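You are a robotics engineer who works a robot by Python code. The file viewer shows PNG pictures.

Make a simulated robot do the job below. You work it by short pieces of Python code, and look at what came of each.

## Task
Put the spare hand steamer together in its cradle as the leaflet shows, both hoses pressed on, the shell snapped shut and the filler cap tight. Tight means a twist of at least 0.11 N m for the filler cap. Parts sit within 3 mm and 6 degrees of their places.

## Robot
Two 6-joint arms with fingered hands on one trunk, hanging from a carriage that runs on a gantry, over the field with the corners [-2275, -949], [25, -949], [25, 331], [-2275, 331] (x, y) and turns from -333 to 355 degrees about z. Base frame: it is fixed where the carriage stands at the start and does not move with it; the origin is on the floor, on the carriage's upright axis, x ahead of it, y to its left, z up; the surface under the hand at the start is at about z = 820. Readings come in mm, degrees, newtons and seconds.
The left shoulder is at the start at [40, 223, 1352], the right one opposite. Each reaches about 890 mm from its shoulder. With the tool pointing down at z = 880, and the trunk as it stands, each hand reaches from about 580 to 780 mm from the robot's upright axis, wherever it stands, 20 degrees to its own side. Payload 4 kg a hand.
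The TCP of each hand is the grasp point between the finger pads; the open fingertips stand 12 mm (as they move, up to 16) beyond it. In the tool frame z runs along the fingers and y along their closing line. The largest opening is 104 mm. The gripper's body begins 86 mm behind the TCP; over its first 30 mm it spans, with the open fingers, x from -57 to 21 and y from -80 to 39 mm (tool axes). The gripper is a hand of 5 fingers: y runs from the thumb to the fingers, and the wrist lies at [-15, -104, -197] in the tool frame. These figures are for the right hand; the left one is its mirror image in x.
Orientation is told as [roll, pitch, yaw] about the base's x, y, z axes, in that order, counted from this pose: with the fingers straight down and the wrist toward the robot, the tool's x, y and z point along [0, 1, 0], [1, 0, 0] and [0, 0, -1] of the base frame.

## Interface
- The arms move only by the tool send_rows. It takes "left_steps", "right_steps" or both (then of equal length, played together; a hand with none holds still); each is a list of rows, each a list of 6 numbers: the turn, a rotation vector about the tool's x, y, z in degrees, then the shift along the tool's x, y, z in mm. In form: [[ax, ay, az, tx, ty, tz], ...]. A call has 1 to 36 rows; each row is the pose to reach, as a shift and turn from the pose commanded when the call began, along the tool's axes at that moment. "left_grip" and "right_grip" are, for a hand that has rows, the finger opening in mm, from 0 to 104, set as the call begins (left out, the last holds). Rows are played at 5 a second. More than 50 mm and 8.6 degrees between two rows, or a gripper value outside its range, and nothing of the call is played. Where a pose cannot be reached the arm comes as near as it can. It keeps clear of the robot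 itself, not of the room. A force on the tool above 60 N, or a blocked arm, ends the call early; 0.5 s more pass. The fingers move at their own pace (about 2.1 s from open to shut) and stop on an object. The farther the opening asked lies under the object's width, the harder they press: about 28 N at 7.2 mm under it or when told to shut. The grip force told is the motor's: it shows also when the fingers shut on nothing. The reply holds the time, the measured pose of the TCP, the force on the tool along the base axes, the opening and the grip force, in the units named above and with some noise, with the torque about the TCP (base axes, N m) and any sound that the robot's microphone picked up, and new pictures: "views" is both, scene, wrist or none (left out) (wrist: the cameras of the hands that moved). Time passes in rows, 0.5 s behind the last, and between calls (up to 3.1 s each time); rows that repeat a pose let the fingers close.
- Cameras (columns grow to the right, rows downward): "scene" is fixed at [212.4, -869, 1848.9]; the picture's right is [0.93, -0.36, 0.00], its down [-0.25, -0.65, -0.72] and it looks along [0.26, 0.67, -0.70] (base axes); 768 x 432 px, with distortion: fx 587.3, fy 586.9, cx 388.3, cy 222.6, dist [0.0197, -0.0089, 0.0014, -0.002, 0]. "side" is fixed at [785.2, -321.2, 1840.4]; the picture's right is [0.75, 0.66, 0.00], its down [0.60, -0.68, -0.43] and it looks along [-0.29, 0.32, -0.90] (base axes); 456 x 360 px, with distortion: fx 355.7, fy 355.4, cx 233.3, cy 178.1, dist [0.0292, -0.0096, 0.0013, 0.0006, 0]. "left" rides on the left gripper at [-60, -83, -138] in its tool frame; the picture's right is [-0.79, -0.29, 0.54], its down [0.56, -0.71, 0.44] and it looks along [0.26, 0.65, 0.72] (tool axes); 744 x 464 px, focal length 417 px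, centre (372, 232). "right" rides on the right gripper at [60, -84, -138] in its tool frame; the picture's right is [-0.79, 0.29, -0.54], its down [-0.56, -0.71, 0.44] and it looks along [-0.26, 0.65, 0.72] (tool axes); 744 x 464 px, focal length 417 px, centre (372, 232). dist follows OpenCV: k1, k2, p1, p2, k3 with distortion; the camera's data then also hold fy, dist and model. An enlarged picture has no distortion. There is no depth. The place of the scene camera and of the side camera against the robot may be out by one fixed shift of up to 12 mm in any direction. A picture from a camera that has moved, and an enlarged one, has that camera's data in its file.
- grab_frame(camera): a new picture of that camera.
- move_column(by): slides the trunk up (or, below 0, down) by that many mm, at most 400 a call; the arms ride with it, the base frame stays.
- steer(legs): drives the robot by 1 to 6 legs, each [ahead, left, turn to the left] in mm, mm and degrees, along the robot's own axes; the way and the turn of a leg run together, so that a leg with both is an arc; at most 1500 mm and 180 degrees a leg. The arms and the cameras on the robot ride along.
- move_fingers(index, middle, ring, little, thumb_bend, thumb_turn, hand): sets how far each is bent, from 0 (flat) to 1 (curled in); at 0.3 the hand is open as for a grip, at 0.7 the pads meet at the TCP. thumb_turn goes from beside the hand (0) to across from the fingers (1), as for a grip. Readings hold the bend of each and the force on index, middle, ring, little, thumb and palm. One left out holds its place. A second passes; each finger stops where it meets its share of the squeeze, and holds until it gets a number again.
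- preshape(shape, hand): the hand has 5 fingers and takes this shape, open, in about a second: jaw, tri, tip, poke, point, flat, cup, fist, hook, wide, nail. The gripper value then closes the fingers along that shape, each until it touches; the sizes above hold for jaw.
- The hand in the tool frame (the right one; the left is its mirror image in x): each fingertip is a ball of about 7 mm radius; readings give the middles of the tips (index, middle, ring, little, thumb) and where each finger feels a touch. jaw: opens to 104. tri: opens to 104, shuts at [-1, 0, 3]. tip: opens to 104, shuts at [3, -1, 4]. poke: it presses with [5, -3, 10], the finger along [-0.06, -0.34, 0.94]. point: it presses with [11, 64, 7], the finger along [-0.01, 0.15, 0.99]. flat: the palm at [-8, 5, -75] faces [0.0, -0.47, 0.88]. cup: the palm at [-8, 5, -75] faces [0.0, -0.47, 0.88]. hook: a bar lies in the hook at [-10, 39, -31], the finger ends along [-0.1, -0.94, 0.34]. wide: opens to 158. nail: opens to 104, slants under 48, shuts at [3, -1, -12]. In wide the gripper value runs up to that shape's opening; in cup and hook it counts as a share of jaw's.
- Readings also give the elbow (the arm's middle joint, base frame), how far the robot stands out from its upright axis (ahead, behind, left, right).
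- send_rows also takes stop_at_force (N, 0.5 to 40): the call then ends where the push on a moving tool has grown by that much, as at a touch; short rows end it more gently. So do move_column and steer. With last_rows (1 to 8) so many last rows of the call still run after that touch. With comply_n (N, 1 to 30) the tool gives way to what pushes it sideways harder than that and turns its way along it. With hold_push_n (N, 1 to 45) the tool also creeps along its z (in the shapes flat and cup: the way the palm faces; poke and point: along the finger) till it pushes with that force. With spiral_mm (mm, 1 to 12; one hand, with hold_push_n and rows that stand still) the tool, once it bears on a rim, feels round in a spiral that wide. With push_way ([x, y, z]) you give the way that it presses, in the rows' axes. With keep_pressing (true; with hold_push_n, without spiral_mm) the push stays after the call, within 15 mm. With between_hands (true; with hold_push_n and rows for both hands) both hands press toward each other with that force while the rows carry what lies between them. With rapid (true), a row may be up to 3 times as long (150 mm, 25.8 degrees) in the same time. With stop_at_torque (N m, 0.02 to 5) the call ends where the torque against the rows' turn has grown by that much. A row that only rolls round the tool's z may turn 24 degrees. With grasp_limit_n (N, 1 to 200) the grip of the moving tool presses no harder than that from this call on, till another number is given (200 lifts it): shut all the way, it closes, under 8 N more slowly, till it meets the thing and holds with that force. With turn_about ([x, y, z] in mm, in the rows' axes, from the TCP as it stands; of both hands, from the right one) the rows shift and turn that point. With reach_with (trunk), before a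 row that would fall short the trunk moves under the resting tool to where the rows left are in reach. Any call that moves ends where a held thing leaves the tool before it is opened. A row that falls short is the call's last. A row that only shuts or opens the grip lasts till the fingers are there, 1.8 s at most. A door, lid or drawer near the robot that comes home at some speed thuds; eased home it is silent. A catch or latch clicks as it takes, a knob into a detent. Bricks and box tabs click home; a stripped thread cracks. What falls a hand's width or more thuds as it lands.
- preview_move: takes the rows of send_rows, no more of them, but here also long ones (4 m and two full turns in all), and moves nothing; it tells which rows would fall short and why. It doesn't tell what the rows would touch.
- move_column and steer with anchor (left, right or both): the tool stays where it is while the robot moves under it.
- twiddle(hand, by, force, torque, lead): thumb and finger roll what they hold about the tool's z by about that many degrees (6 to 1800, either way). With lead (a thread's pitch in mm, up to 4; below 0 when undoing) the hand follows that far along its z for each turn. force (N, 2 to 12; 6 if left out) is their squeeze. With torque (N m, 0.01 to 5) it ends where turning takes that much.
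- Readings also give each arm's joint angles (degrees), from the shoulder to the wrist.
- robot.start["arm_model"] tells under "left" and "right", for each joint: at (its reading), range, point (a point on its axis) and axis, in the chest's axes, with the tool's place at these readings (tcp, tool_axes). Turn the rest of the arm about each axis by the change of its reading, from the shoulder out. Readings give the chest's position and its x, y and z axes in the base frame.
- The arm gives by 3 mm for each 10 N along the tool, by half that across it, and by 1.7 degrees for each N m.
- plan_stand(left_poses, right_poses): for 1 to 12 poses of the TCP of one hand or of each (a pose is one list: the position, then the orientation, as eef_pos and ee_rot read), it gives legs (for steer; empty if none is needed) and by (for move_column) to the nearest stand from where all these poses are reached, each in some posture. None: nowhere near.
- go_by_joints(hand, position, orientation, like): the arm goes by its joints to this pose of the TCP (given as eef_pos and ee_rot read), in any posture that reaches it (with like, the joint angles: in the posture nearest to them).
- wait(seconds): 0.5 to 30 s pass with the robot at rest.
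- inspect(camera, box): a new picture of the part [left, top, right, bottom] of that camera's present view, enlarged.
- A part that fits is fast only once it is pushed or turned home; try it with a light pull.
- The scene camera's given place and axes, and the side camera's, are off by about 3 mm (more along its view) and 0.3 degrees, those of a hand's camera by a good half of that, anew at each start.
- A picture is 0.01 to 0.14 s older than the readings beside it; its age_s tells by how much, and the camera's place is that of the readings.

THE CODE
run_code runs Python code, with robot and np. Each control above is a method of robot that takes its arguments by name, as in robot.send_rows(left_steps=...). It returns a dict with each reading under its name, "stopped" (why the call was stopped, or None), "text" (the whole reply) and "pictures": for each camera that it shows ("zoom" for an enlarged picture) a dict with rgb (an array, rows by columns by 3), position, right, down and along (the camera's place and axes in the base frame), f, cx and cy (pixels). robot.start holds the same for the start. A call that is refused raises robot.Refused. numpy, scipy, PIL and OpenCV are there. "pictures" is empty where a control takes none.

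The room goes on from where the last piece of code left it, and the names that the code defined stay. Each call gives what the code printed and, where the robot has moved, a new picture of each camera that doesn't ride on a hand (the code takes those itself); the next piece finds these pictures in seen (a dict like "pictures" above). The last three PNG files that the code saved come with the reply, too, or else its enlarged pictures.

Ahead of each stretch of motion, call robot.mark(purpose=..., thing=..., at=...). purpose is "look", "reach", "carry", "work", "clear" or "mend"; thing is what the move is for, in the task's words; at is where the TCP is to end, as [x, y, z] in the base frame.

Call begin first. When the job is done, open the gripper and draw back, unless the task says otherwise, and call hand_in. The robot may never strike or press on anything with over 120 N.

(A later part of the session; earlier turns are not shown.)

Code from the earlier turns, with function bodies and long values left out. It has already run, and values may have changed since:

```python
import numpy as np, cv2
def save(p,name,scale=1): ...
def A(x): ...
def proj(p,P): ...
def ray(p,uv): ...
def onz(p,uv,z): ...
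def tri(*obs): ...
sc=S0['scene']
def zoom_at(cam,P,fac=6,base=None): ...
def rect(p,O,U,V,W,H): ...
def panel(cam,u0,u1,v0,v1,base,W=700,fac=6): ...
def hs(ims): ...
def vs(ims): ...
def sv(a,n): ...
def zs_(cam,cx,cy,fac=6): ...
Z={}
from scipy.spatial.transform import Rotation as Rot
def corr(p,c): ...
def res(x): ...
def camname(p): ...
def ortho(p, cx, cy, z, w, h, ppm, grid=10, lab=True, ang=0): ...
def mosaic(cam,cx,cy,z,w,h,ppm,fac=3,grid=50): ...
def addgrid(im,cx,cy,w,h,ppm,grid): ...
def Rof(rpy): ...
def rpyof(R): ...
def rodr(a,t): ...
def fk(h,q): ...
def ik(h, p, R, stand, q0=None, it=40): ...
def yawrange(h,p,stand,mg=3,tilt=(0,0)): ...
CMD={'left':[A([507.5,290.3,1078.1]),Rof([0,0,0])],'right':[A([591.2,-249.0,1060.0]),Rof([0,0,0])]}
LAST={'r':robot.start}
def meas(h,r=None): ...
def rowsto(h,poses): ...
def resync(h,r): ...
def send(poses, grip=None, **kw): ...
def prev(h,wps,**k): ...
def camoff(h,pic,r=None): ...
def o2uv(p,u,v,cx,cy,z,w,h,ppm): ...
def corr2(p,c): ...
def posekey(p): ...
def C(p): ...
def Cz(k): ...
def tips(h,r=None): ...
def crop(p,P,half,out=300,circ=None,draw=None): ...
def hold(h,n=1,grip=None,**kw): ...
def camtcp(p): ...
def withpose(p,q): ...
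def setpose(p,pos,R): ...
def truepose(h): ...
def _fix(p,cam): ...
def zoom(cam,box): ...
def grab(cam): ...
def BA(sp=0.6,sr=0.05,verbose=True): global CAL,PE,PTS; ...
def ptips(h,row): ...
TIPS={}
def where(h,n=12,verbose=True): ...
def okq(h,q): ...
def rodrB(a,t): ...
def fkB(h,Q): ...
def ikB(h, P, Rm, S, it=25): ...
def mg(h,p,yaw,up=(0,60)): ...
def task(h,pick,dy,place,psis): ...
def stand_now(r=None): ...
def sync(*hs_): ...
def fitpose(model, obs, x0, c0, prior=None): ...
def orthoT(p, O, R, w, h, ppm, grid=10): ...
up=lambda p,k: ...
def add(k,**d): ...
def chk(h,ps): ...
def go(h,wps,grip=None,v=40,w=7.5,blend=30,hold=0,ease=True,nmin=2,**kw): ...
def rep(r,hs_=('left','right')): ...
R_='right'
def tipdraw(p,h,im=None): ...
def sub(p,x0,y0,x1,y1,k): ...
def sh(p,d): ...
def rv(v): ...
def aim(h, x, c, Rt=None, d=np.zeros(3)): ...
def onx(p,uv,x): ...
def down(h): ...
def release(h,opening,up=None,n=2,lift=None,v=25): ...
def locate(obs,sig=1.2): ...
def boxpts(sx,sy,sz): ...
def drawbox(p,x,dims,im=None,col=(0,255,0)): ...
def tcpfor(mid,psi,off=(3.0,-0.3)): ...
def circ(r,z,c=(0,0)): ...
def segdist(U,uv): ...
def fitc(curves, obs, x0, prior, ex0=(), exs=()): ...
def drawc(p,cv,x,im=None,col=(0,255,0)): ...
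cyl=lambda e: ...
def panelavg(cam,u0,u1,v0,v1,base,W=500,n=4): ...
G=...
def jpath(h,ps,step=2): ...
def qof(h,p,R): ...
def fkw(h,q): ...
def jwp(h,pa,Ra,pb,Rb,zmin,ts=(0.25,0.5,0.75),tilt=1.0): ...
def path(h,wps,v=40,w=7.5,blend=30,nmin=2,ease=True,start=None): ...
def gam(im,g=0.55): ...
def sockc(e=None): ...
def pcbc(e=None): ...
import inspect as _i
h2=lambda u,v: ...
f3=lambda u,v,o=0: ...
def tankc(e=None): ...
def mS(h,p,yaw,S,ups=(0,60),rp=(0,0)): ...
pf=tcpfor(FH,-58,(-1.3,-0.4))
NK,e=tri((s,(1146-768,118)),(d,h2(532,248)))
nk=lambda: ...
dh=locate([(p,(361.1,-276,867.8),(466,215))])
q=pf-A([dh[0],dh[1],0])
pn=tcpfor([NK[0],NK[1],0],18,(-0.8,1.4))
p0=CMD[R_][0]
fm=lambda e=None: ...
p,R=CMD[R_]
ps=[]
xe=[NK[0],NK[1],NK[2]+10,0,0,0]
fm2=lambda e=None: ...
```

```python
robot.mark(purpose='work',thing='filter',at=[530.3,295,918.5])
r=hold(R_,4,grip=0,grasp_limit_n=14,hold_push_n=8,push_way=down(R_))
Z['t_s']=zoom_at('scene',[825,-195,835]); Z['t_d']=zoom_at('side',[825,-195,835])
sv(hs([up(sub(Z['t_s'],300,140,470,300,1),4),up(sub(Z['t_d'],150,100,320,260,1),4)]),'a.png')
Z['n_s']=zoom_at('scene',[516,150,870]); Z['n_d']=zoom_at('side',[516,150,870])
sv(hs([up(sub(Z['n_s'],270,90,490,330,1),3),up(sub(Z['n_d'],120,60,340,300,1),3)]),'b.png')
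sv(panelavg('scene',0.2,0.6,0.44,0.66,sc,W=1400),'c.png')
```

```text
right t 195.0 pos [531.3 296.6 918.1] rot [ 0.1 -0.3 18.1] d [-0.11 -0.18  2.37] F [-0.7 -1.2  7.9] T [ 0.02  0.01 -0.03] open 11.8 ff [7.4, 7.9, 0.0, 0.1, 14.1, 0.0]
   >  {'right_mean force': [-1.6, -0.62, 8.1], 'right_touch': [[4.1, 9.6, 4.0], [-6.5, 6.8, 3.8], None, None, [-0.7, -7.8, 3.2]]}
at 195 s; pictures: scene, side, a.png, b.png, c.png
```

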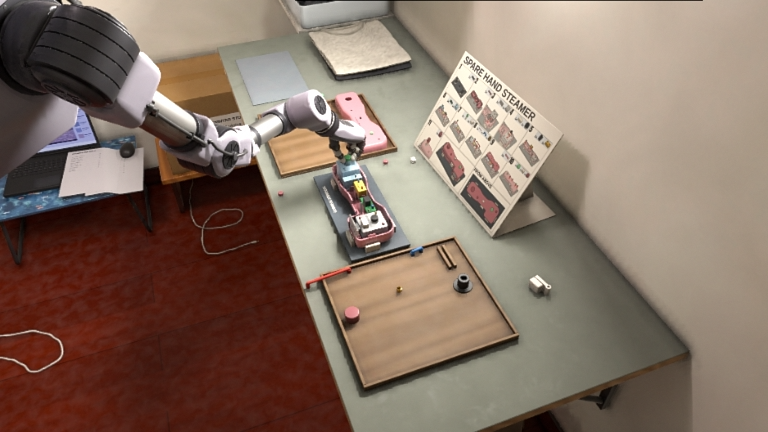

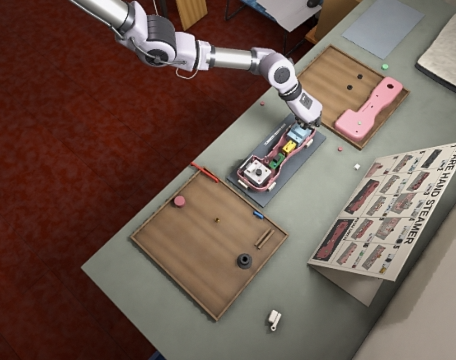

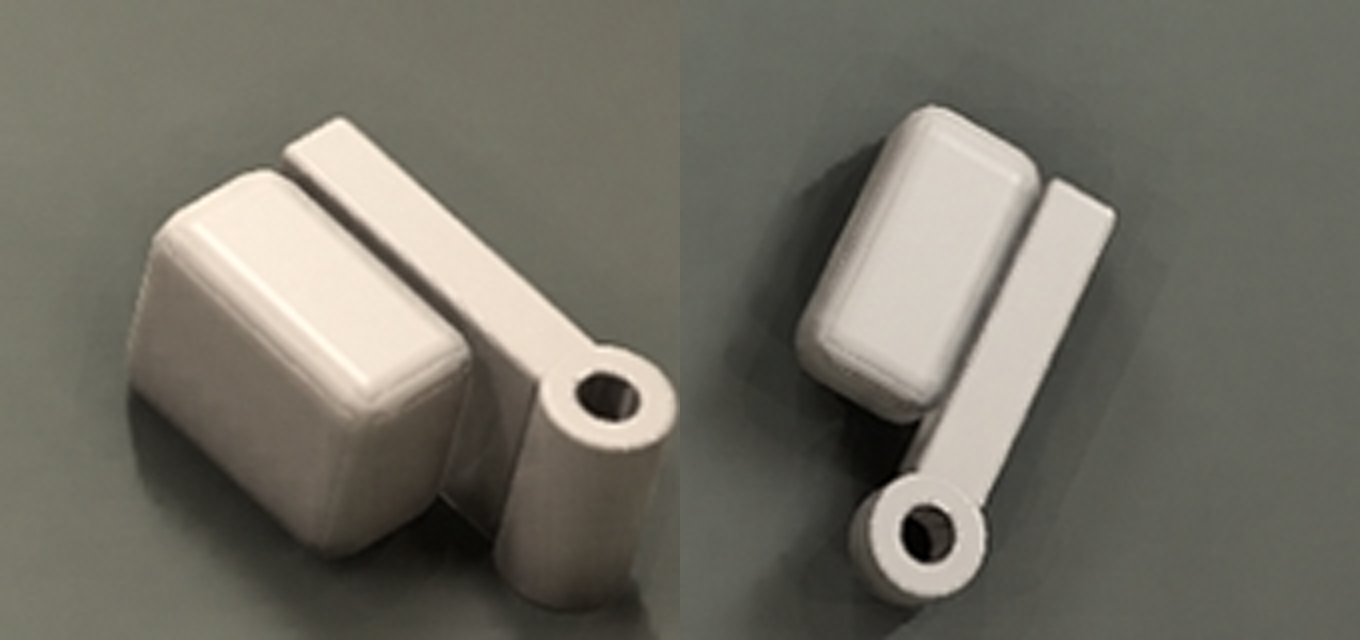

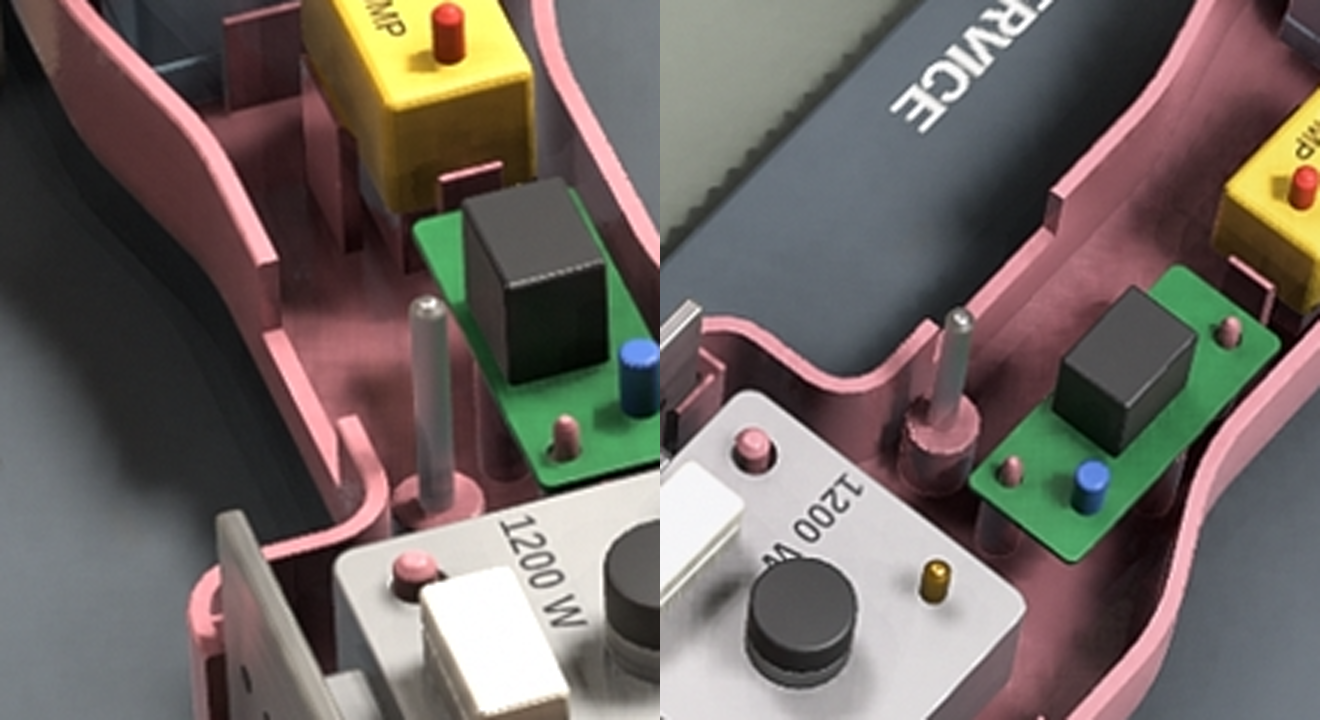

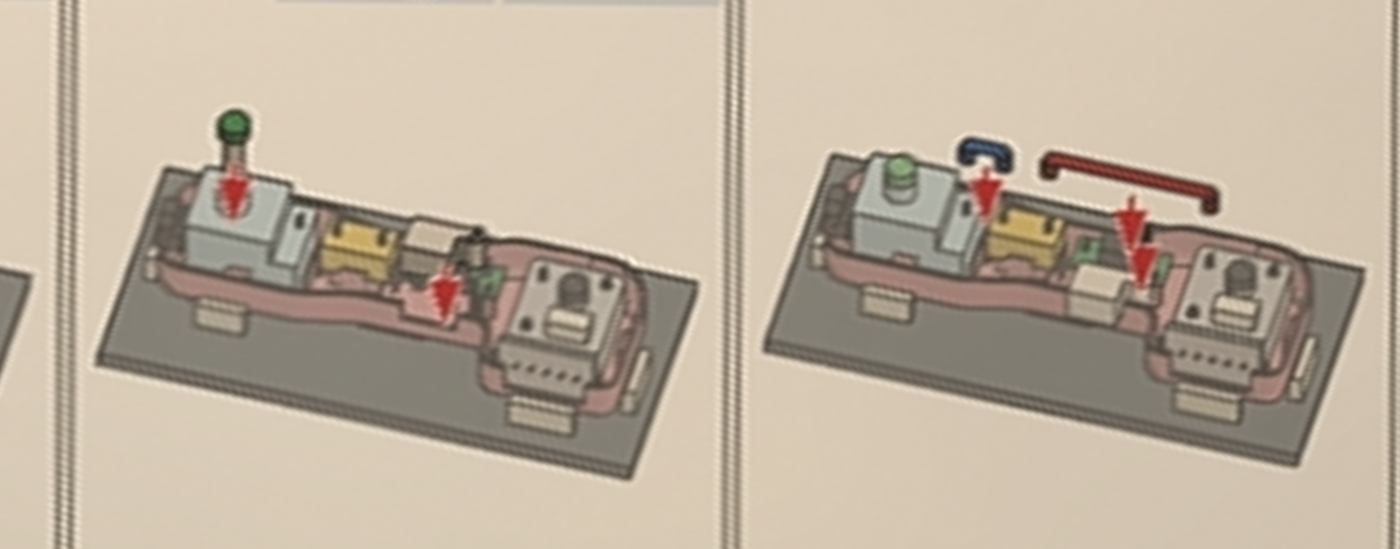

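```python
s=sub(Cz('t_s'),300,140,470,300,1); d=sub(Cz('t_d'),150,100,320,260,1)
f4=lambda u,v,o=0:((u-o-1.5)/4,(v-1.5)/4)
TG={}
for n,a,b in [('hub',(608,397),(928,533)),('lm',(281,154),(1052,176)),('lp',(342,113),(1120,213)),('bt_mp',(190,229),(927,138)),('bt_mm',(367,392),(833,342))]:
    TG[n],e=tri((s,f4(*a)),(d,f4(*b,680))); print(n,TG[n],e)
sv(hs([ortho(d,823,-197,843,60,50,10),ortho(s,823,-197,843,60,50,10)]),'a.png')
s=sub(Cz('n_s'),270,90,490,330,1); d=sub(Cz('n_d'),120,60,340,300,1)
NT={}
for n,a,b in [('pin',(428,305),(961,316)),('boss',(438,502),(940,427)),('n+top_i',(278,262),(1063,198)),('n+top_o',(258,266),(1049,190)),('n+bot_i',(281,329),(1057,234)),('n+bot_o',(264,334),(1044,226)),('n-top_i',(356,415),(941,327)),('n-top_o',(337,420),(927,318)),('blk_mm',(508,288),(1056,367)),('blk_mp',(461,198),(1134,287)),('blk_pm',(606,263),(1125,407)),('cap',(638,351),(1093,474)),('red',(449,11),(1305,176))]:
    NT[n],e=tri((s,f3(*a)),(d,f3(*b,660))); print(n,NT[n],e)
```

```text
hub [ 830.74 -214.44  843.14] [0.0, 0.0]
lm [ 818.41 -177.46  842.38] [0.1, 0.1]
lp [ 826.19 -175.5   842.82] [0.0, 0.0]
bt_mp [ 805.5  -183.28  843.17] [0.3, 0.3]
bt_mm [ 810.85 -206.05  842.78] [0.4, 0.4]
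pin [516.36 141.8  894.71] [0.2, 0.2]
boss [516.67 140.75 858.53] [0.6, 0.6]
n+top_i [507.79 183.83 870.02] [0.2, 0.2]
n+top_o [504.92 183.46 870.36] [0.0, 0.0]
n+bot_i [507.8  184.28 857.01] [0.1, 0.1]
n+bot_o [505.17 183.87 857.3 ] [0.1, 0.1]
n-top_i [508.   150.08 870.03] [0.0, 0.0]
n-top_o [505.17 149.69 870.36] [0.0, 0.0]
blk_mm [531.17 150.36 885.04] [0.7, 0.7]
blk_mp [531.36 171.43 884.13] [0.4, 0.4]
blk_pm [545.12 151.64 884.65] [0.0, 0.0]
cap [546.57 142.83 875.23] [0.2, 0.2]
red [541.05 205.41 888.15] [0.0, 0.0]
at 195 s; pictures: a.png
```

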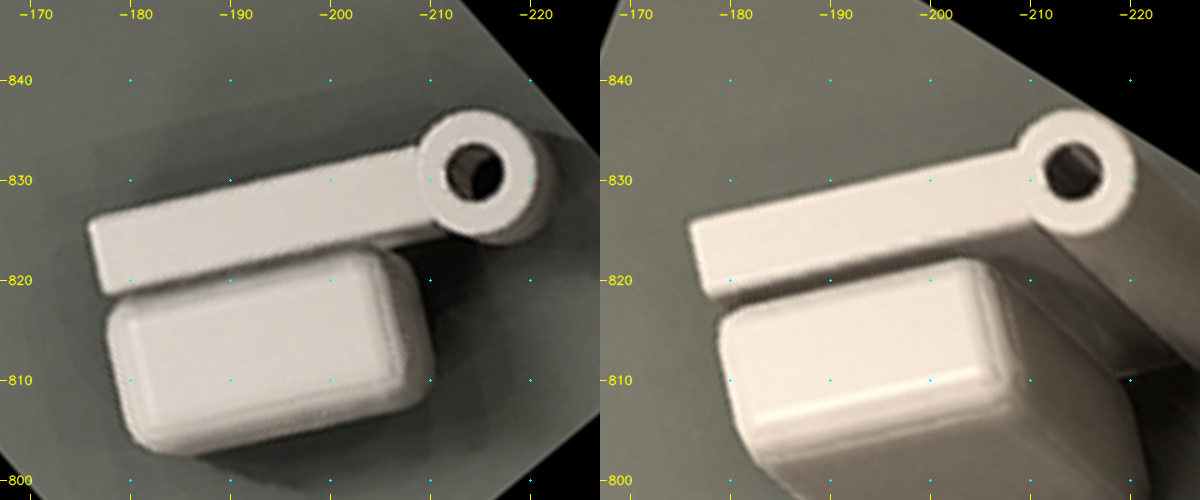

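```python
G0=G
G=A([[x,y,hd,z] for x in(-150,-110,-70,-30,10) for y in range(-260,331,50) for hd in range(-30,101,15) for z in(1290,1350,1420,1490)]); MG={}
print(G.shape)
def best(m,n=6):
    for i in np.argsort(-m)[:n]: print('   ',G[i],round(m[i],1))
t4=np.minimum(mg(R_,(818,-195,842),94,(0,50)),mg(R_,(507,165,882),82,(0,60))); print('T4'); best(t4)
t3=np.minimum(mg(R_,(818,-195,842),-78,(0,50)),mg(R_,(507,165,882),-90,(0,60))); print('T3'); best(t3)
rh=np.minimum(mg(R_,(390,-12,850),90,(0,50)),mg(R_,(540,155,900),0,(0,50))); print('red+90'); best(rh)
rh2=np.minimum(mg(R_,(390,-12,850),-90,(0,50)),mg(R_,(540,155,900),0,(0,50))); print('red-90'); best(rh2)
bh=np.minimum(mg(R_,(606,-6,845),90,(0,50)),mg(R_,(540,245,900),0,(0,50))); print('blue+90'); best(bh)
bh2=np.minimum(mg(R_,(606,-6,845),-90,(0,50)),mg(R_,(540,245,900),0,(0,50))); print('blue-90'); best(bh2)
print('T4+blue'); best(np.minimum(t4,bh)); print('T4+red+blue'); best(np.minimum(np.minimum(t4,bh),np.maximum(rh,rh2))); print('red+blue'); best(np.minimum(np.maximum(bh,bh2),np.maximum(rh,rh2)));print('T3+red+blue'); best(np.minimum(np.minimum(t3,np.maximum(bh,bh2)),np.maximum(rh,rh2)))
```

```text
(2160, 4)
T4
    [  10. -210.   60. 1290.] 4.2
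    [  10. -260.   75. 1290.] -0.0
    [  10. -260.   60. 1290.] -2.0
    [  10. -160.   60. 1290.] -2.9
    [ -30. -110.   75. 1350.] -20.0
    [ -30. -110.   45. 1350.] -20.0
T3
    [ -30.  -60.  -30. 1290.] -20.0
    [ -30. -110.   75. 1290.] -20.0
    [ -30. -110.   75. 1350.] -20.0
    [ -30. -110.   75. 1420.] -20.0
    [ -30. -110.   75. 1490.] -20.0
    [ -30. -110.   90. 1290.] -20.0
red+90
    [-150.   90.   45. 1490.] 34.1
    [-150.  240.   30. 1490.] 33.7
    [-110.  290.   30. 1490.] 32.8
    [-150. -110.   60. 1420.] 32.6
    [-110.  240.   30. 1490.] 32.4
    [-110.   90.   45. 1490.] 31.2
red-90
    [-150.  290.   45. 1490.] 23.3
    [-110.  290.   45. 1490.] 22.4
    [-150.  290.   30. 1490.] 22.1
    [ -70.  290.   45. 1490.] 21.8
    [ -30.  290.   45. 1490.] 21.7
    [-110.  290.   15. 1490.] 21.4
blue+90
    [-110.  -60.   60. 1420.] 28.6
    [ -30.   40.   60. 1490.] 27.3
    [-110.  -10.   60. 1420.] 26.1
    [-110. -110.   60. 1350.] 25.8
    [-150.  -60.   60. 1350.] 25.7
    [-150.   90.   45. 1290.] 25.7
blue-90
    [-110.  240.   60. 1420.] 26.9
    [  10.  290.   45. 1490.] 25.6
    [ -30.  190.   60. 1490.] 25.0
    [ -30.  240.   60. 1490.] 24.9
    [ -30.  290.   60. 1490.] 24.8
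    [-150.   90.   75. 1420.] 23.0
T4+blue
    [  10. -210.   60. 1290.] 4.2
    [  10. -260.   60. 1290.] -2.0
    [  10. -160.   60. 1290.] -2.9
    [ -30. -160.   75. 1350.] -20.0
    [ -30. -160.   45. 1350.] -20.0
    [ -30. -160.   45. 1420.] -20.0
T4+red+blue
    [  10. -210.   60. 1290.] 4.2
    [  10. -260.   60. 1290.] -2.0
    [ -30. -160.    0. 1290.] -20.0
    [ -30. -160.   45. 1490.] -20.0
    [ -30. -160.   45. 1420.] -20.0
    [ -30. -160.   45. 1350.] -20.0
red+blue
    [ -70. -110.   60. 1420.] 22.2
    [ -30.  290.   45. 1490.] 21.7
    [ -70.  -60.   60. 1420.] 21.6
    [  10.  290.   45. 1490.] 21.1
    [ -30. -210.   75. 1420.] 20.9
    [ -30. -160.   75. 1490.] 19.7
T3+red+blue
    [ -30. -110.   15. 1490.] -20.0
    [ -30. -110.  -15. 1490.] -20.0
    [ -30. -110.    0. 1290.] -20.0
    [ -30. -110.    0. 1350.] -20.0
    [ -30. -110.    0. 1420.] -20.0
    [ -30. -110.    0. 1490.] -20.0
at 195 s; pictures: none, as the robot has not moved
```

```python
G=A([[x,y,hd,z] for x in(-130,-100,-70,-40,-10,15) for y in range(-400,101,40) for hd in (46,54,62,70) for z in(1300,1350,1390,1430)]); MG={}
pk=mg(R_,(818,-195,842),94,(0,70)); print('pick'); best(pk,10)
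pl=mg(R_,(507,165,882),82,(0,60))
rh=np.minimum(mg(R_,(390,-12,850),90,(0,50)),mg(R_,(540,155,900),0,(0,50)))
bh=np.minimum(mg(R_,(606,-6,845),90,(0,50)),mg(R_,(540,245,900),0,(0,50)))
sp=np.max([np.minimum(mg(R_,(524,-95,840),y),mg(R_,(516,141,895),y)) for y in(0,30,60)],0)
al=np.minimum(np.minimum(pl,sp),np.minimum(rh,bh)); print('rest'); best(al,12)
ok=np.where(pk>12)[0]
for hd in(46,54,62,70):
    for z in(1300,1350,1390):
        ii=[i for i in ok if G[i,2]==hd and G[i,3]==z]
        if ii: i=max(ii,key=lambda i:G[i,1]-G[i,0]*0.3); print(G[i],round(pk[i]))
```

```text
pick
    [  15. -320.   70. 1300.] 15.2
    [  15. -240.   62. 1300.] 10.3
    [  15. -200.   62. 1300.] 9.7
    [  15. -360.   70. 1300.] 9.2
    [  15. -280.   70. 1300.] 8.5
    [  15. -280.   62. 1300.] 6.4
    [  15. -160.   62. 1300.] 4.0
    [  15. -240.   70. 1300.] 2.4
    [  15. -200.   70. 1300.] -2.0
    [  15. -160.   70. 1300.] -3.4
rest
    [ -70.  -80.   62. 1430.] 24.1
    [-130.  -40.   54. 1390.] 23.7
    [ -40. -160.   70. 1430.] 23.2
    [-100. -120.   62. 1390.] 23.0
    [ -70. -120.   62. 1430.] 23.0
    [-100.  -40.   54. 1430.] 22.8
    [-100.  -40.   54. 1390.] 22.5
    [ -70. -160.   70. 1430.] 22.5
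    [-130.  -80.   54. 1350.] 22.2
    [-100.  -80.   62. 1430.] 21.7
    [ -40.  -80.   62. 1430.] 21.5
    [ -40. -120.   62. 1430.] 20.8
[  15. -320.   70. 1300.] 15
at 195 s; pictures: none, as the robot has not moved
```

```python
G=A([[x,y,hd,z] for x in(-100,-70,-40,-10,15) for y in range(-240,61,30) for hd in (46,54,62,70) for z in(1300,1340,1380,1420)]); MG={}
tg=np.minimum(mg(R_,(830,-217,844),-1,(0,60)),mg(R_,(516,138,884),-13,(0,60))); print('trig'); best(tg,8)
rh=np.minimum(mg(R_,(390,-12,850),90,(0,50)),mg(R_,(540,155,900),0,(0,50)))
bh=np.minimum(mg(R_,(606,-6,845),90,(0,50)),mg(R_,(540,245,900),0,(0,50)))
sp=np.max([np.minimum(mg(R_,(524,-95,840),y),mg(R_,(516,141,895),y)) for y in(-15,0,30,60)],0)
al=np.minimum(sp,np.minimum(rh,bh))
print('all, same height'); best(np.minimum(al,tg),8)
a2=np.minimum(al.reshape(-1,4).max(1),tg.reshape(-1,4).max(1))
for i in np.argsort(-a2)[:8]: print(G[4*i,:3],round(a2[i]),np.round(tg.reshape(-1,4)[i]),np.round(al.reshape(-1,4)[i]))
```

```text
trig
    [ -10. -210.   70. 1420.] 20.5
    [ -10. -240.   70. 1380.] 20.4
    [ -10. -180.   70. 1420.] 20.2
    [ -40. -210.   70. 1380.] 19.9
    [  15. -150.   70. 1420.] 18.8
    [ -40. -240.   70. 1380.] 18.7
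    [ -10. -240.   70. 1420.] 18.6
    [ -70. -240.   62. 1300.] 18.4
all, same height
    [ -10. -180.   70. 1420.] 19.7
    [ -40. -210.   70. 1380.] 17.7
    [ -10. -210.   70. 1420.] 17.7
    [ -10. -150.   70. 1420.] 17.2
    [  15. -180.   70. 1420.] 17.2
    [  15. -150.   70. 1420.] 16.3
    [ -40. -180.   70. 1380.] 16.0
    [ -40. -150.   62. 1380.] 15.9
[ -10. -180.   70.] 20 [-20. -20. -20.  20.] [-20. -20.  13.  20.]
[ -40. -180.   70.] 18 [-20. -20.  18.  -1.] [-20.   1.  16.  22.]
[ -40. -210.   70.] 18 [-20.  10.  20.  -6.] [-20.  12.  18.  11.]
[ -10. -210.   70.] 18 [-20. -20.  18.  21.] [-20.   9.  15.  18.]
[ -10. -150.   70.] 17 [-20. -20.   7.  17.] [-20. -20.   5.  18.]
[  15. -180.   70.] 17 [-20. -20. -20.  17.] [-20. -17.  11.  18.]
[ -40. -150.   62.] 17 [ -8.  17.  16. -20.] [ 5. 10. 16. 19.]
[ -40. -120.   62.] 16 [-20.  16.  16. -20.] [-20.   9.  14.  21.]
at 195 s; pictures: none, as the robot has not moved
```

```python
G=A([[x,y,hd,z] for x in(-45,-30,-15,0) for y in range(-200,-119,20) for hd in (62,65,68) for z in(1365,1380,1395,1410)]); MG={}
tg=np.minimum(mg(R_,(830,-217,844),-1,(0,50)),mg(R_,(516,138,884),-13,(0,50)))
rh=np.minimum(mg(R_,(390,-12,850),90,(0,50)),mg(R_,(540,155,900),0,(0,50)))
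bh=np.minimum(mg(R_,(606,-6,845),90,(0,50)),mg(R_,(540,245,900),0,(0,50)))
sp=np.max([np.minimum(mg(R_,(524,-95,840),y),mg(R_,(516,141,895),y)) for y in(-15,0,30,60)],0)
m=np.minimum(np.minimum(tg,sp),np.minimum(rh,bh)); best(m,8)
S2=[-25,-170,66,1392]
for P,yw in [((830,-217,844),-1),((830,-217,900),-1),((700,-60,930),-5),((516,138,940),-13),((516,138,884),-13),((390,-12,850),90),((540,155,900),0),((606,-6,845),90),((540,245,900),0),((524,-95,840),0),((524,-95,840),30)]:
    Q,mm=ikB(R_,A([P]),Rof([0,0,yw])[None],A([S2])); print(P,yw,np.round(Q[0]),np.round(mm))
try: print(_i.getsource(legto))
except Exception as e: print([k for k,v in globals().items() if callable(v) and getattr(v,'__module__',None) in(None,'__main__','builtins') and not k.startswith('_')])
```

```text
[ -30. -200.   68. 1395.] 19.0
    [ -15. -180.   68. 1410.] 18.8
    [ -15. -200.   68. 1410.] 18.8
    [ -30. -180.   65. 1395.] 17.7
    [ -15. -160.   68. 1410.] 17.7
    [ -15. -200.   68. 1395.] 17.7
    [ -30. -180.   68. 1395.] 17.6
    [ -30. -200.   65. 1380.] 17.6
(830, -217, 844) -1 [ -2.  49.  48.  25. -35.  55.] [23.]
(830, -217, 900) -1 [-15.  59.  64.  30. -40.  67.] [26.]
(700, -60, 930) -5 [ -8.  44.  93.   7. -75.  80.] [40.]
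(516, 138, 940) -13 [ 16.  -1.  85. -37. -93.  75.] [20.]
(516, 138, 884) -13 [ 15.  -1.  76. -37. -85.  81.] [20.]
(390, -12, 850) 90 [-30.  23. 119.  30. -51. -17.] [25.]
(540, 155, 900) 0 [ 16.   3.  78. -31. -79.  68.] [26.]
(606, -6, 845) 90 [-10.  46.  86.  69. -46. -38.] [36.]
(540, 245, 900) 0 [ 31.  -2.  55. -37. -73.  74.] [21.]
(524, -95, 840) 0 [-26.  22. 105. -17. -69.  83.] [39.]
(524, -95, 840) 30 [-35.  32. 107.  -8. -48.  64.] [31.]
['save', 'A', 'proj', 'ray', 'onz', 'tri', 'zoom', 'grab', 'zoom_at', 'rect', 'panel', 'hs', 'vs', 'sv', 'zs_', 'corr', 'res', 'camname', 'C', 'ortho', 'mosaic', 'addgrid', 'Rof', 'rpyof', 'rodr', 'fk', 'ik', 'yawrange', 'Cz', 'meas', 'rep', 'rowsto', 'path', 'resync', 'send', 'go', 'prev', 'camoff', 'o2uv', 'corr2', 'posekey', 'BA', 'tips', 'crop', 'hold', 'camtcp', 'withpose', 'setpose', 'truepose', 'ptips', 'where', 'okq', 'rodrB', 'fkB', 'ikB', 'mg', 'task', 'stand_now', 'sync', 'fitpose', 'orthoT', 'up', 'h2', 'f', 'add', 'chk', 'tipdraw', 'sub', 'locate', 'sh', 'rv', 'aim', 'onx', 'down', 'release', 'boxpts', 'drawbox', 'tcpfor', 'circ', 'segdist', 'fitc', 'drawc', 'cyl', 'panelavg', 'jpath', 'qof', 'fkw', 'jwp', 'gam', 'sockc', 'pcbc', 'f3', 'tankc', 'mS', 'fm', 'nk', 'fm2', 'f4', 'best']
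at 195 s; pictures: none, as the robot has not moved
```

```python
def Rz_(a): return Rot.from_euler('z',a,degrees=True).as_matrix()
def legto(S1,S0=None):
    S0=S0 or stand_now(); th=S1[2]-S0[2]; t=np.radians(th); k=1 if abs(t)<1e-6 else np.sin(t/2)/(t/2)
    v=Rz_(-S0[2]-th/2)@A([S1[0]-S0[0],S1[1]-S0[1],0])/k
    return [float(round(v[0],1)),float(round(v[1],1)),float(round(th,1))]
def back(P,yaw,S1,S0=None):
    # pose to take now so that it becomes (P,yaw) once the robot stands at S1
    S0=S0 or stand_now(); q=Rz_(S0[2]-S1[2])@(A(P)-A([S1[0],S1[1],S1[3]]))+A([S0[0],S0[1],S0[3]])
    return q,(0,0,yaw+S0[2]-S1[2])
S2=[-27,-178,66,1393]
TH_=A([830.75,-214.4,0]); pt=tcpfor(TH_,-1,(3,-1))
q,e=back([pt[0]-4,pt[1],888],-1,S2); print(q,e,legto(S2))
robot.mark(purpose='clear',thing='filter',at=[531,296,955])
r=release(R_,30,lift=[0,0,28]); sync(R_)
robot.mark(purpose='reach',thing='trigger',at=[pt[0],pt[1],844])
p0=CMD[R_][0]
r=go(R_,[((p0[0]+10,p0[1]-40,975),None),((640,-20,983),(0,0,-5)),(q,e)],blend=[20,120])
r=robot.steer(legs=[legto(S2)]); rep(r,[R_]); print(stand_now())
r=robot.move_column(by=S2[3]-stand_now()[3]); rep(r,[R_])
r=robot.preshape(shape='tip',hand=R_); LAST['r']=r; sync(R_); print(stand_now())
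Z['r63']=grab('right'); sv(Z['r63']['rgb'],'a.png')
Z['s46']=zoom_at('scene',[531,260,890]); sv(Z['s46']['rgb'],'b.png')
```

```text
[ 695.56 -305.62  982.  ] (0, 0, -20.598077285731897) [-125.0, -167.6, 19.6]
right t 196.6 pos [529.  294.1 945.7] rot [ 0.1  0.  18.2] d [-2.41 -2.68 -1.35] F [-0.8  0.1 -0.3] T [ 0.   -0.01 -0.01] open 30.8 ff [0.1, 0.0, 0.0, 0.0, 0.1, 0.0]
where right [530.36 294.73 945.28] [-0.01 -0.01 18.05] was [531.41 296.78 947.05] read [529.  294.1 945.7] rms 0.29 tips [[7.9, 21.9, 4.1], [-10.1, 21.9, 4.1], [-0.0, -23.1, 3.1]]
right t 200.6 pos [ 695.  -303.4  980.6] rot [  0.3   0.2 -20.8] d [-0.56  2.22 -1.4 ] F [-0.3  0.3  0.2] T [ 0.05  0.01 -0.03] open 30.7 ff [0.0, 0.0, 0.0, 0.1, 0.0, 0.0]
right t 202.4 pos [ 827.2 -217.5  981.4] rot [ 0.2  0.2 -1.2] d [131.64  88.12  -0.6 ] F [0.1 0.2 0.2] T [ 0.   -0.02  0.  ] open 30.7 ff [0.1, 0.1, 0.1, 0.0, 0.0, 0.0]
[-24.5, -177.4, 66.03925632260605, 1487.0]
right t 204.2 pos [ 828.2 -216.5  887.8] rot [ 0.1  0.3 -0.9] d [132.64  89.12 -94.2 ] F [1.3 0.1 0.2] T [-0.03  0.02  0.01] open 30.7 ff [0.0, 0.0, 0.0, 0.0, 0.0, 0.0]
where right [ 827.75 -216.41  886.91] [ 0.15  0.26 -1.07] was [ 695.56 -305.62  982.  ] read [ 828.6 -216.9  887.1] rms 0.26 tips [[11.1, 58.1, 2.8], [-9.9, -4.1, -47.0], [0.1, -59.1, 0.9]]
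[-24.7, -177.9, 66.05961677526409, 1394.8]
at 208 s; pictures: scene, side, a.png, b.png
```

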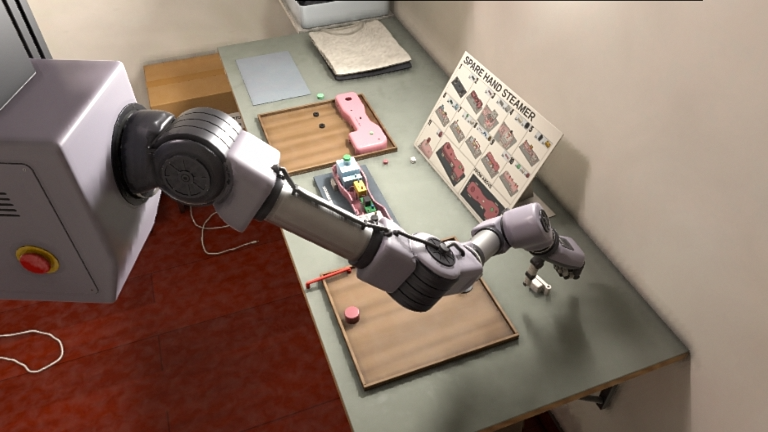

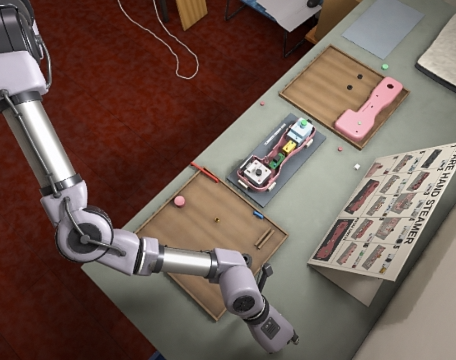

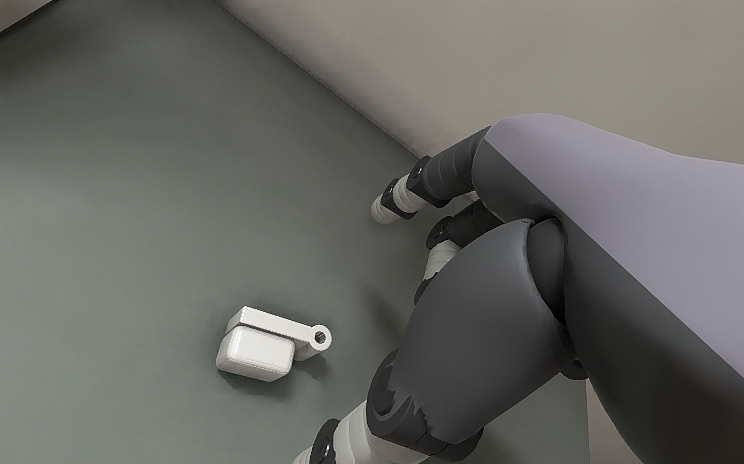

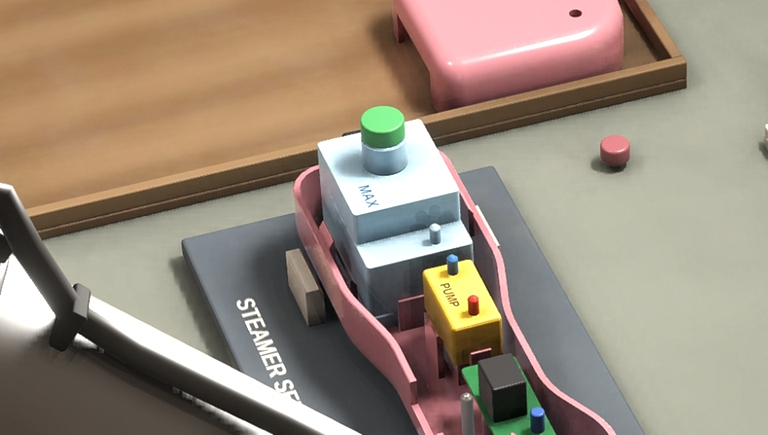

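```python
def trgc(e=None):
    return dict(o=circ(6,0),i=circ(3,0),l=A([[4,4.5,-.5],[4,39,-.5],[-4,39,-.5],[-4,4.5,-.5]]),ob=circ(6,-24))
p=Cz('r63'); dh=locate([(p,TG['hub'],(320.5,337.5)),(p,TG['lp'],(245,305.5))])
q=pt-A([dh[0],dh[1],0])
r=go(R_,[((q[0],q[1],860),(0,0,-1))],grip=26,v=5.5)
Z['r64']=zoom_at('right',[828,-205,845],3); Z['t_s2']=zoom_at('scene',[830,-214,850])
xt=[*TG['hub'],0,0,12.3]
sv(drawc(Cz('r64'),trgc(),xt),'a.png'); sv(Z['t_s2']['rgb'],'b.png'); sync(R_)
```

```text
hand off [0.84 0.23 0.37] res [0.0, 0.0, 0.0, -0.1]
right t 212.1 pos [ 830.9 -217.2  860.8] rot [ 0.  -0.2 -1. ] d [0.04 0.45 0.8 ] F [ 0.  -0.2 -0.2] T [-0.01  0.01  0.02] open 25.0 ff [0.0, 0.1, 0.1, 0.0, 0.0, 0.0]
where right [ 831.07 -217.74  860.05] [-0.03 -0.06 -0.98] was [ 830.86 -217.65  860.  ] read [ 830.9 -217.2  860.8] rms 0.29 tips [[7.0, 15.0, 4.1], [-10.0, -2.9, -48.1], [0.1, -19.0, 2.0]]
at 212 s; pictures: scene, side, a.png, b.png
```

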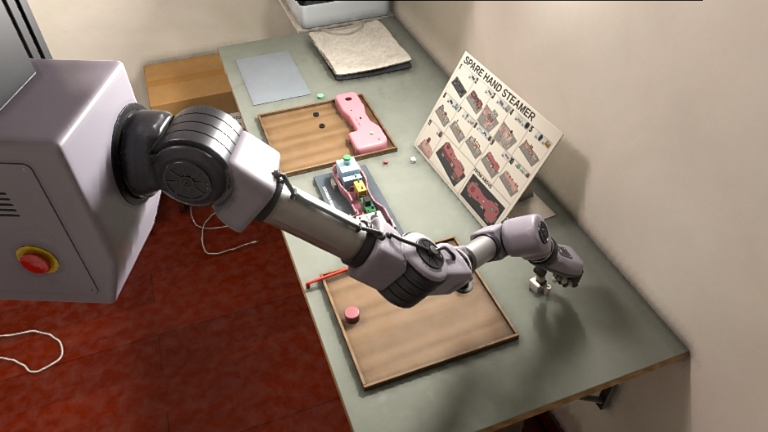

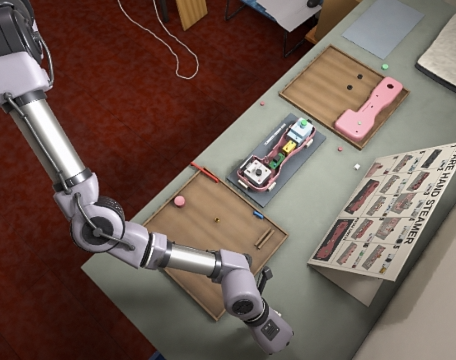

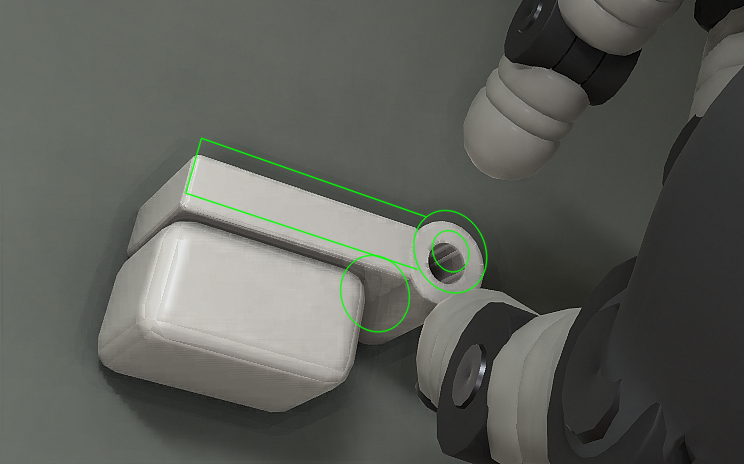

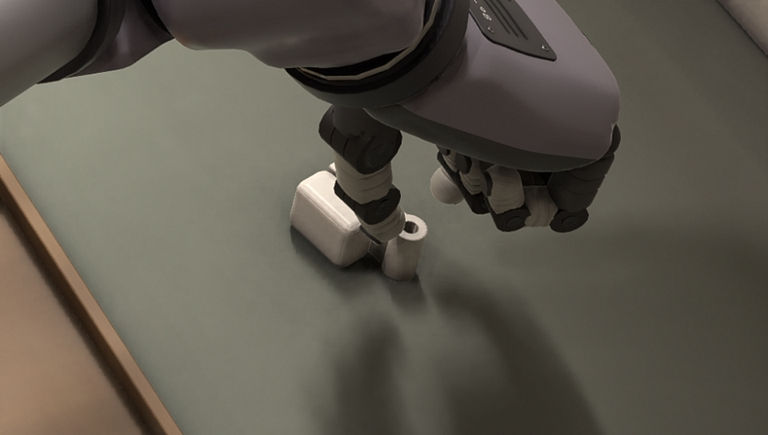

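```python
p=Cz('r64'); s=Cz('t_s2')
dh=locate([(p,TG['hub'],(446,262)),(p,TG['lp'],(196,153))])
P0,R0=CMD[R_]
tipI=P0+R0@TIPS[R_][0]; tipT=P0+R0@TIPS[R_][4]; print(tipI,tipT,proj(s,tipI),proj(s,tipT),proj(p,tipI),proj(p,tipT))
im=tipdraw(Z['r64'],R_); 
ss=sub(s,320,130,500,300,4); im2=ss['rgb'].copy()
for P in(tipI,tipT):
    uv=proj(ss,P-A([0,0,1.5]))[0]; cv2.circle(im2,(int(uv[0]),int(uv[1])),int(7*ss['f']/np.dot(P-ss['position'],ss['along'])),(0,255,0),1,cv2.LINE_AA)
sv(hs([im,drawc(ss,trgc(),xt,im2)]),'a.png')
```

```text
hand off [1.51 0.41 0.95] res [0.0, 0.1, 0.0, -0.2]
[ 846.19 -210.97  855.98] [ 812.08 -217.35  857.99] [[447.54 186.1 ]] [[377.06 220.78]] [[509.38 121.86]] [[480.16 356.46]]
at 212 s; pictures: a.png
```

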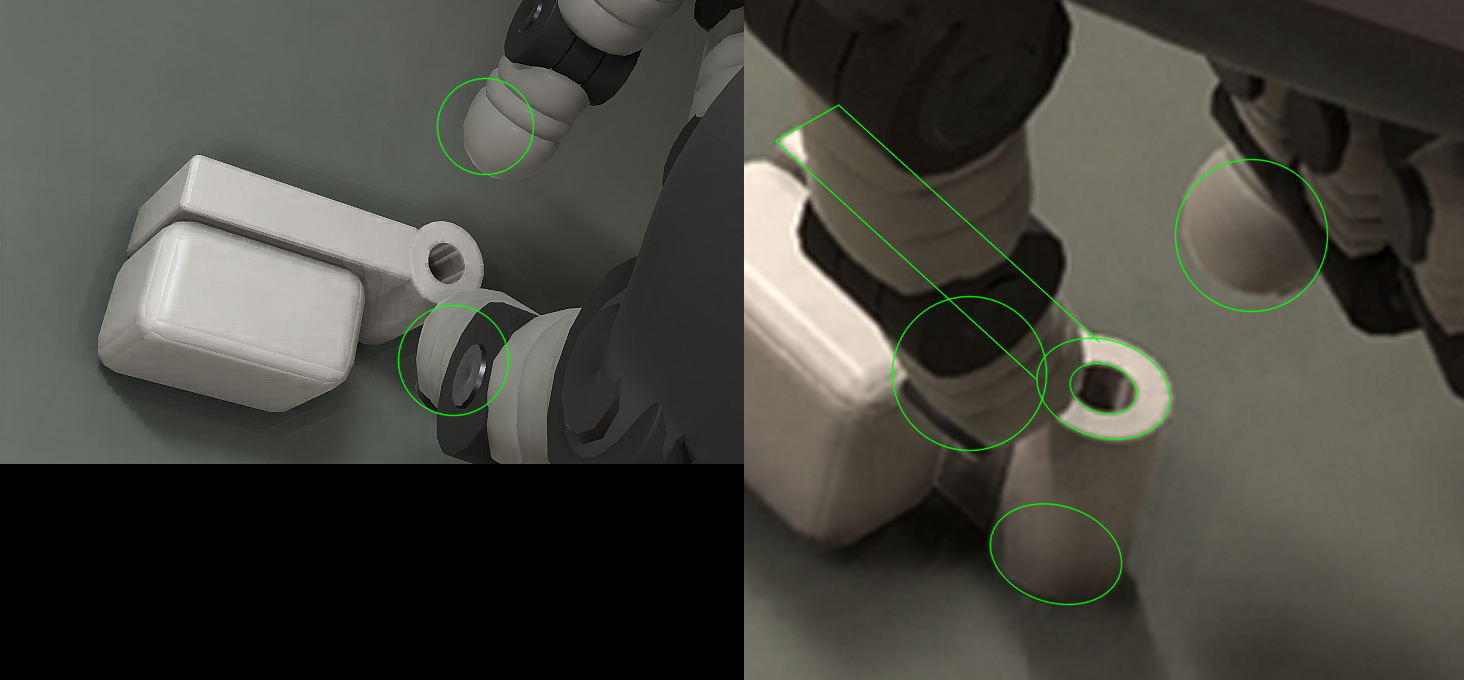

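```python
p0=CMD[R_][0]
r=go(R_,[((p0[0]-0.4,p0[1]-0.1,843.6),None)],v=8,stop_at_force=4)
r=hold(R_,1,grip=0,grasp_limit_n=10)
Z['r65']=zoom_at('right',[828,-205,845],3); Z['t_s3']=zoom_at('scene',[830,-214,850])
sv(drawc(Cz('r65'),trgc(),xt),'a.png'); sv(drawc(sub(Cz('t_s3'),300,130,480,300,4),trgc(),xt),'b.png')
```

```text
right t 213.6 pos [ 830.5 -217.2  843.4] rot [ 0.  -0.2 -1. ] d [-0.17  0.64 -0.2 ] F [-0.1  0.   0.3] T [ 0.   -0.02  0.04] open 24.3 ff [0.0, 0.0, 0.1, 0.1, 0.0, 0.1]
right t 215.2 pos [ 830.7 -217.5  844.2] rot [ 0.  -0.2 -1. ] d [0.03 0.34 0.6 ] F [ 0.  -0.4 -0.2] T [-0.01 -0.03  0.01] open 7.0 ff [3.9, 0.1, 0.0, 0.1, 4.6, 0.0]
   >  {'right_mean force': [0.17, 0.1, 0.17], 'right_touch': [[6.6, 4.0, 4.2], None, None, None, [1.1, -6.7, 2.4]]}
at 215 s; pictures: scene, side, a.png, b.png
```

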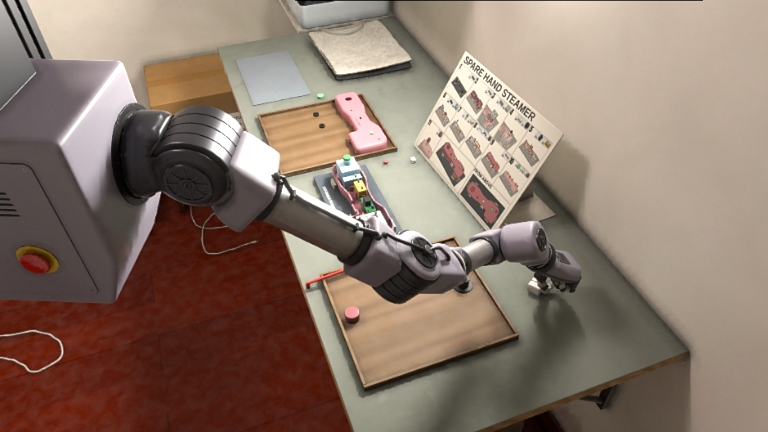

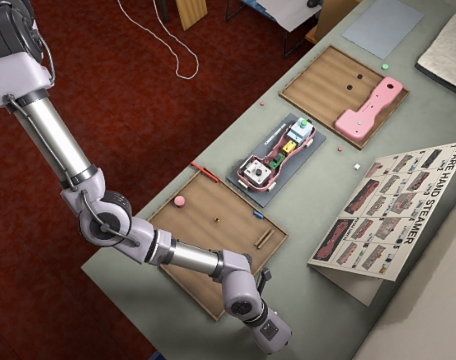

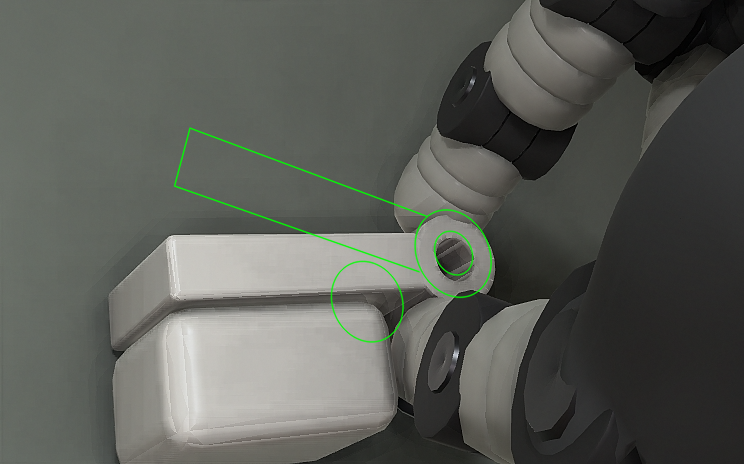

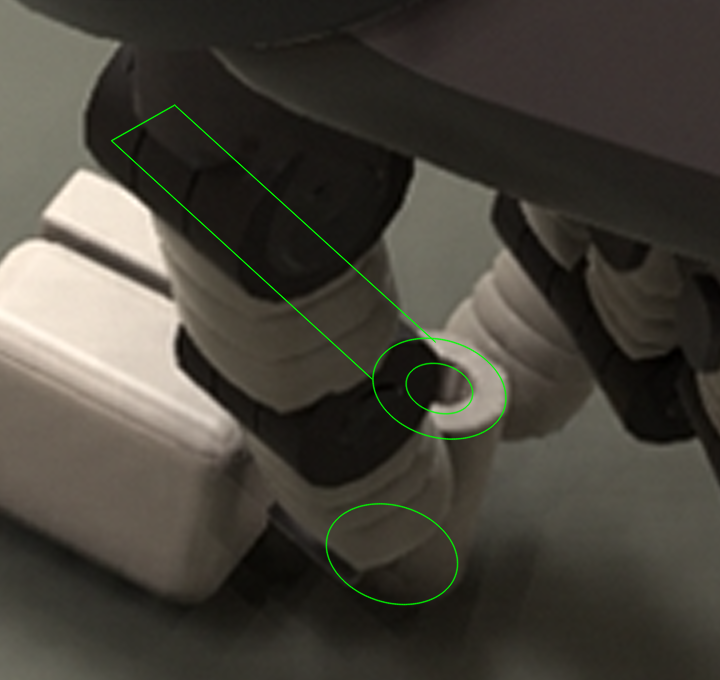

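```python
tgm=dict(hub=A([0,0,0.]),lp=A([4,39,-0.5]),lm=A([-4,39,-0.5]),lpb=A([4,39,-23.5]),lmb=A([-4,39,-23.5]))
p=Cz('r65'); s=sub(Cz('t_s3'),300,130,480,300,4)
print(rv([0,0,-12.3])@(TG['lp']-TG['hub']),rv([0,0,-12.3])@(TG['lm']-TG['hub']))
for d_ in(np.zeros(3),dh):
    xt=fitpose(tgm,[(sh(p,d_),'hub',(455,258)),(sh(p,d_),'lp',(170,234)),(sh(p,d_),'lm',(171,300)),(sh(p,d_),'lpb',(108,292)),(sh(p,d_),'lmb',(111,351)),(s,'lp',(79,167)),(s,'lm',(40,216))],[*TG['hub'],0,0,31],np.zeros(3),[3,3,1,2,2,20])
S=stand_now()
for P,yw in [((516,138,940),-32),((516,138,884),-32),((700,-60,930),-15)]:
    Q,mm=ikB(R_,A([P]),Rof([0,0,yw])[None],A([S])); print(P,yw,np.round(Q[0]),np.round(mm))
```

```text
[ 3.85 39.01 -0.32] [-4.17 38.75 -0.77]
fit [ 829.88 -214.8   843.62   -0.76    1.96   30.85] res [0.1, 0.0, 0.1, -0.5, 0.7, -0.4, -0.1, -0.2, -0.0, 0.1, -0.5, 0.3, -0.7, 0.4, -0.1, -0.0, 0.1, -0.1, 0.3, -0.0]
fit [ 831.34 -214.29  844.29   -1.65    0.27   31.35] res [-0.2, 0.1, -0.4, 0.2, 0.2, 0.3, -0.1, -0.2, 0.0, 0.1, 0.4, -0.2, 0.2, -0.0, 0.1, 0.0, 0.3, -0.2, 0.0, 0.0]
(516, 138, 940) -32 [  23.   -2.   74.  -39. -101.   92.] [14.]
(516, 138, 884) -32 [ 22.  -1.  65. -38. -93.  98.] [21.]
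(700, -60, 930) -15 [ -2.  39.  89.   2. -82.  84.] [33.]
at 215 s; pictures: none, as the robot has not moved
```

```python
PIN=A([516.3,141.6,894.5])
pp_=tcpfor([PIN[0],PIN[1],0],-32.1,(3,-0.75))
robot.mark(purpose='carry',thing='trigger',at=[pp_[0],pp_[1],882.5])
p0=CMD[R_][0]
r=go(R_,[((p0[0],p0[1],885),None),((680,-40,935),(0,0,-16)),((pp_[0],pp_[1],938),(0,0,-32.1)),((pp_[0],pp_[1],925),None)],grip=0,grasp_limit_n=14,blend=[25,100,6])
Z['r66']=zoom_at('right',[516,155,910],2.6); Z['s47']=zoom_at('scene',[516,150,905]); Z['d49']=zoom_at('side',[516,150,905])
xe=[PIN[0],PIN[1],925,0,0,0]
def trgp(): 
    c=trgc(); c['pin']=A([0,0,PIN[2]-925]); return c
sv(drawc(Cz('r66'),trgp(),xe),'a.png'); sv(hs([drawc(sub(Cz('s47'),290,110,480,320,3.5),trgp(),xe),drawc(sub(Cz('d49'),130,70,320,280,3.5),trgp(),xe)]),'b.png')
```

```text
right t 218.9 pos [514.5 139.1 925. ] rot [  0.    0.2 -32.1] d [-0.84  0.44  0.  ] F [0.7 1.3 0.8] T [-0.03  0.01  0.02] open 8.1 ff [12.7, 0.0, 0.0, 0.2, 14.0, 0.1]
   >  {'right_touch': [[4.3, 3.9, 2.8], None, None, None, [0.7, -7.5, 1.8]]}
at 219 s; pictures: scene, side, a.png, b.png
```

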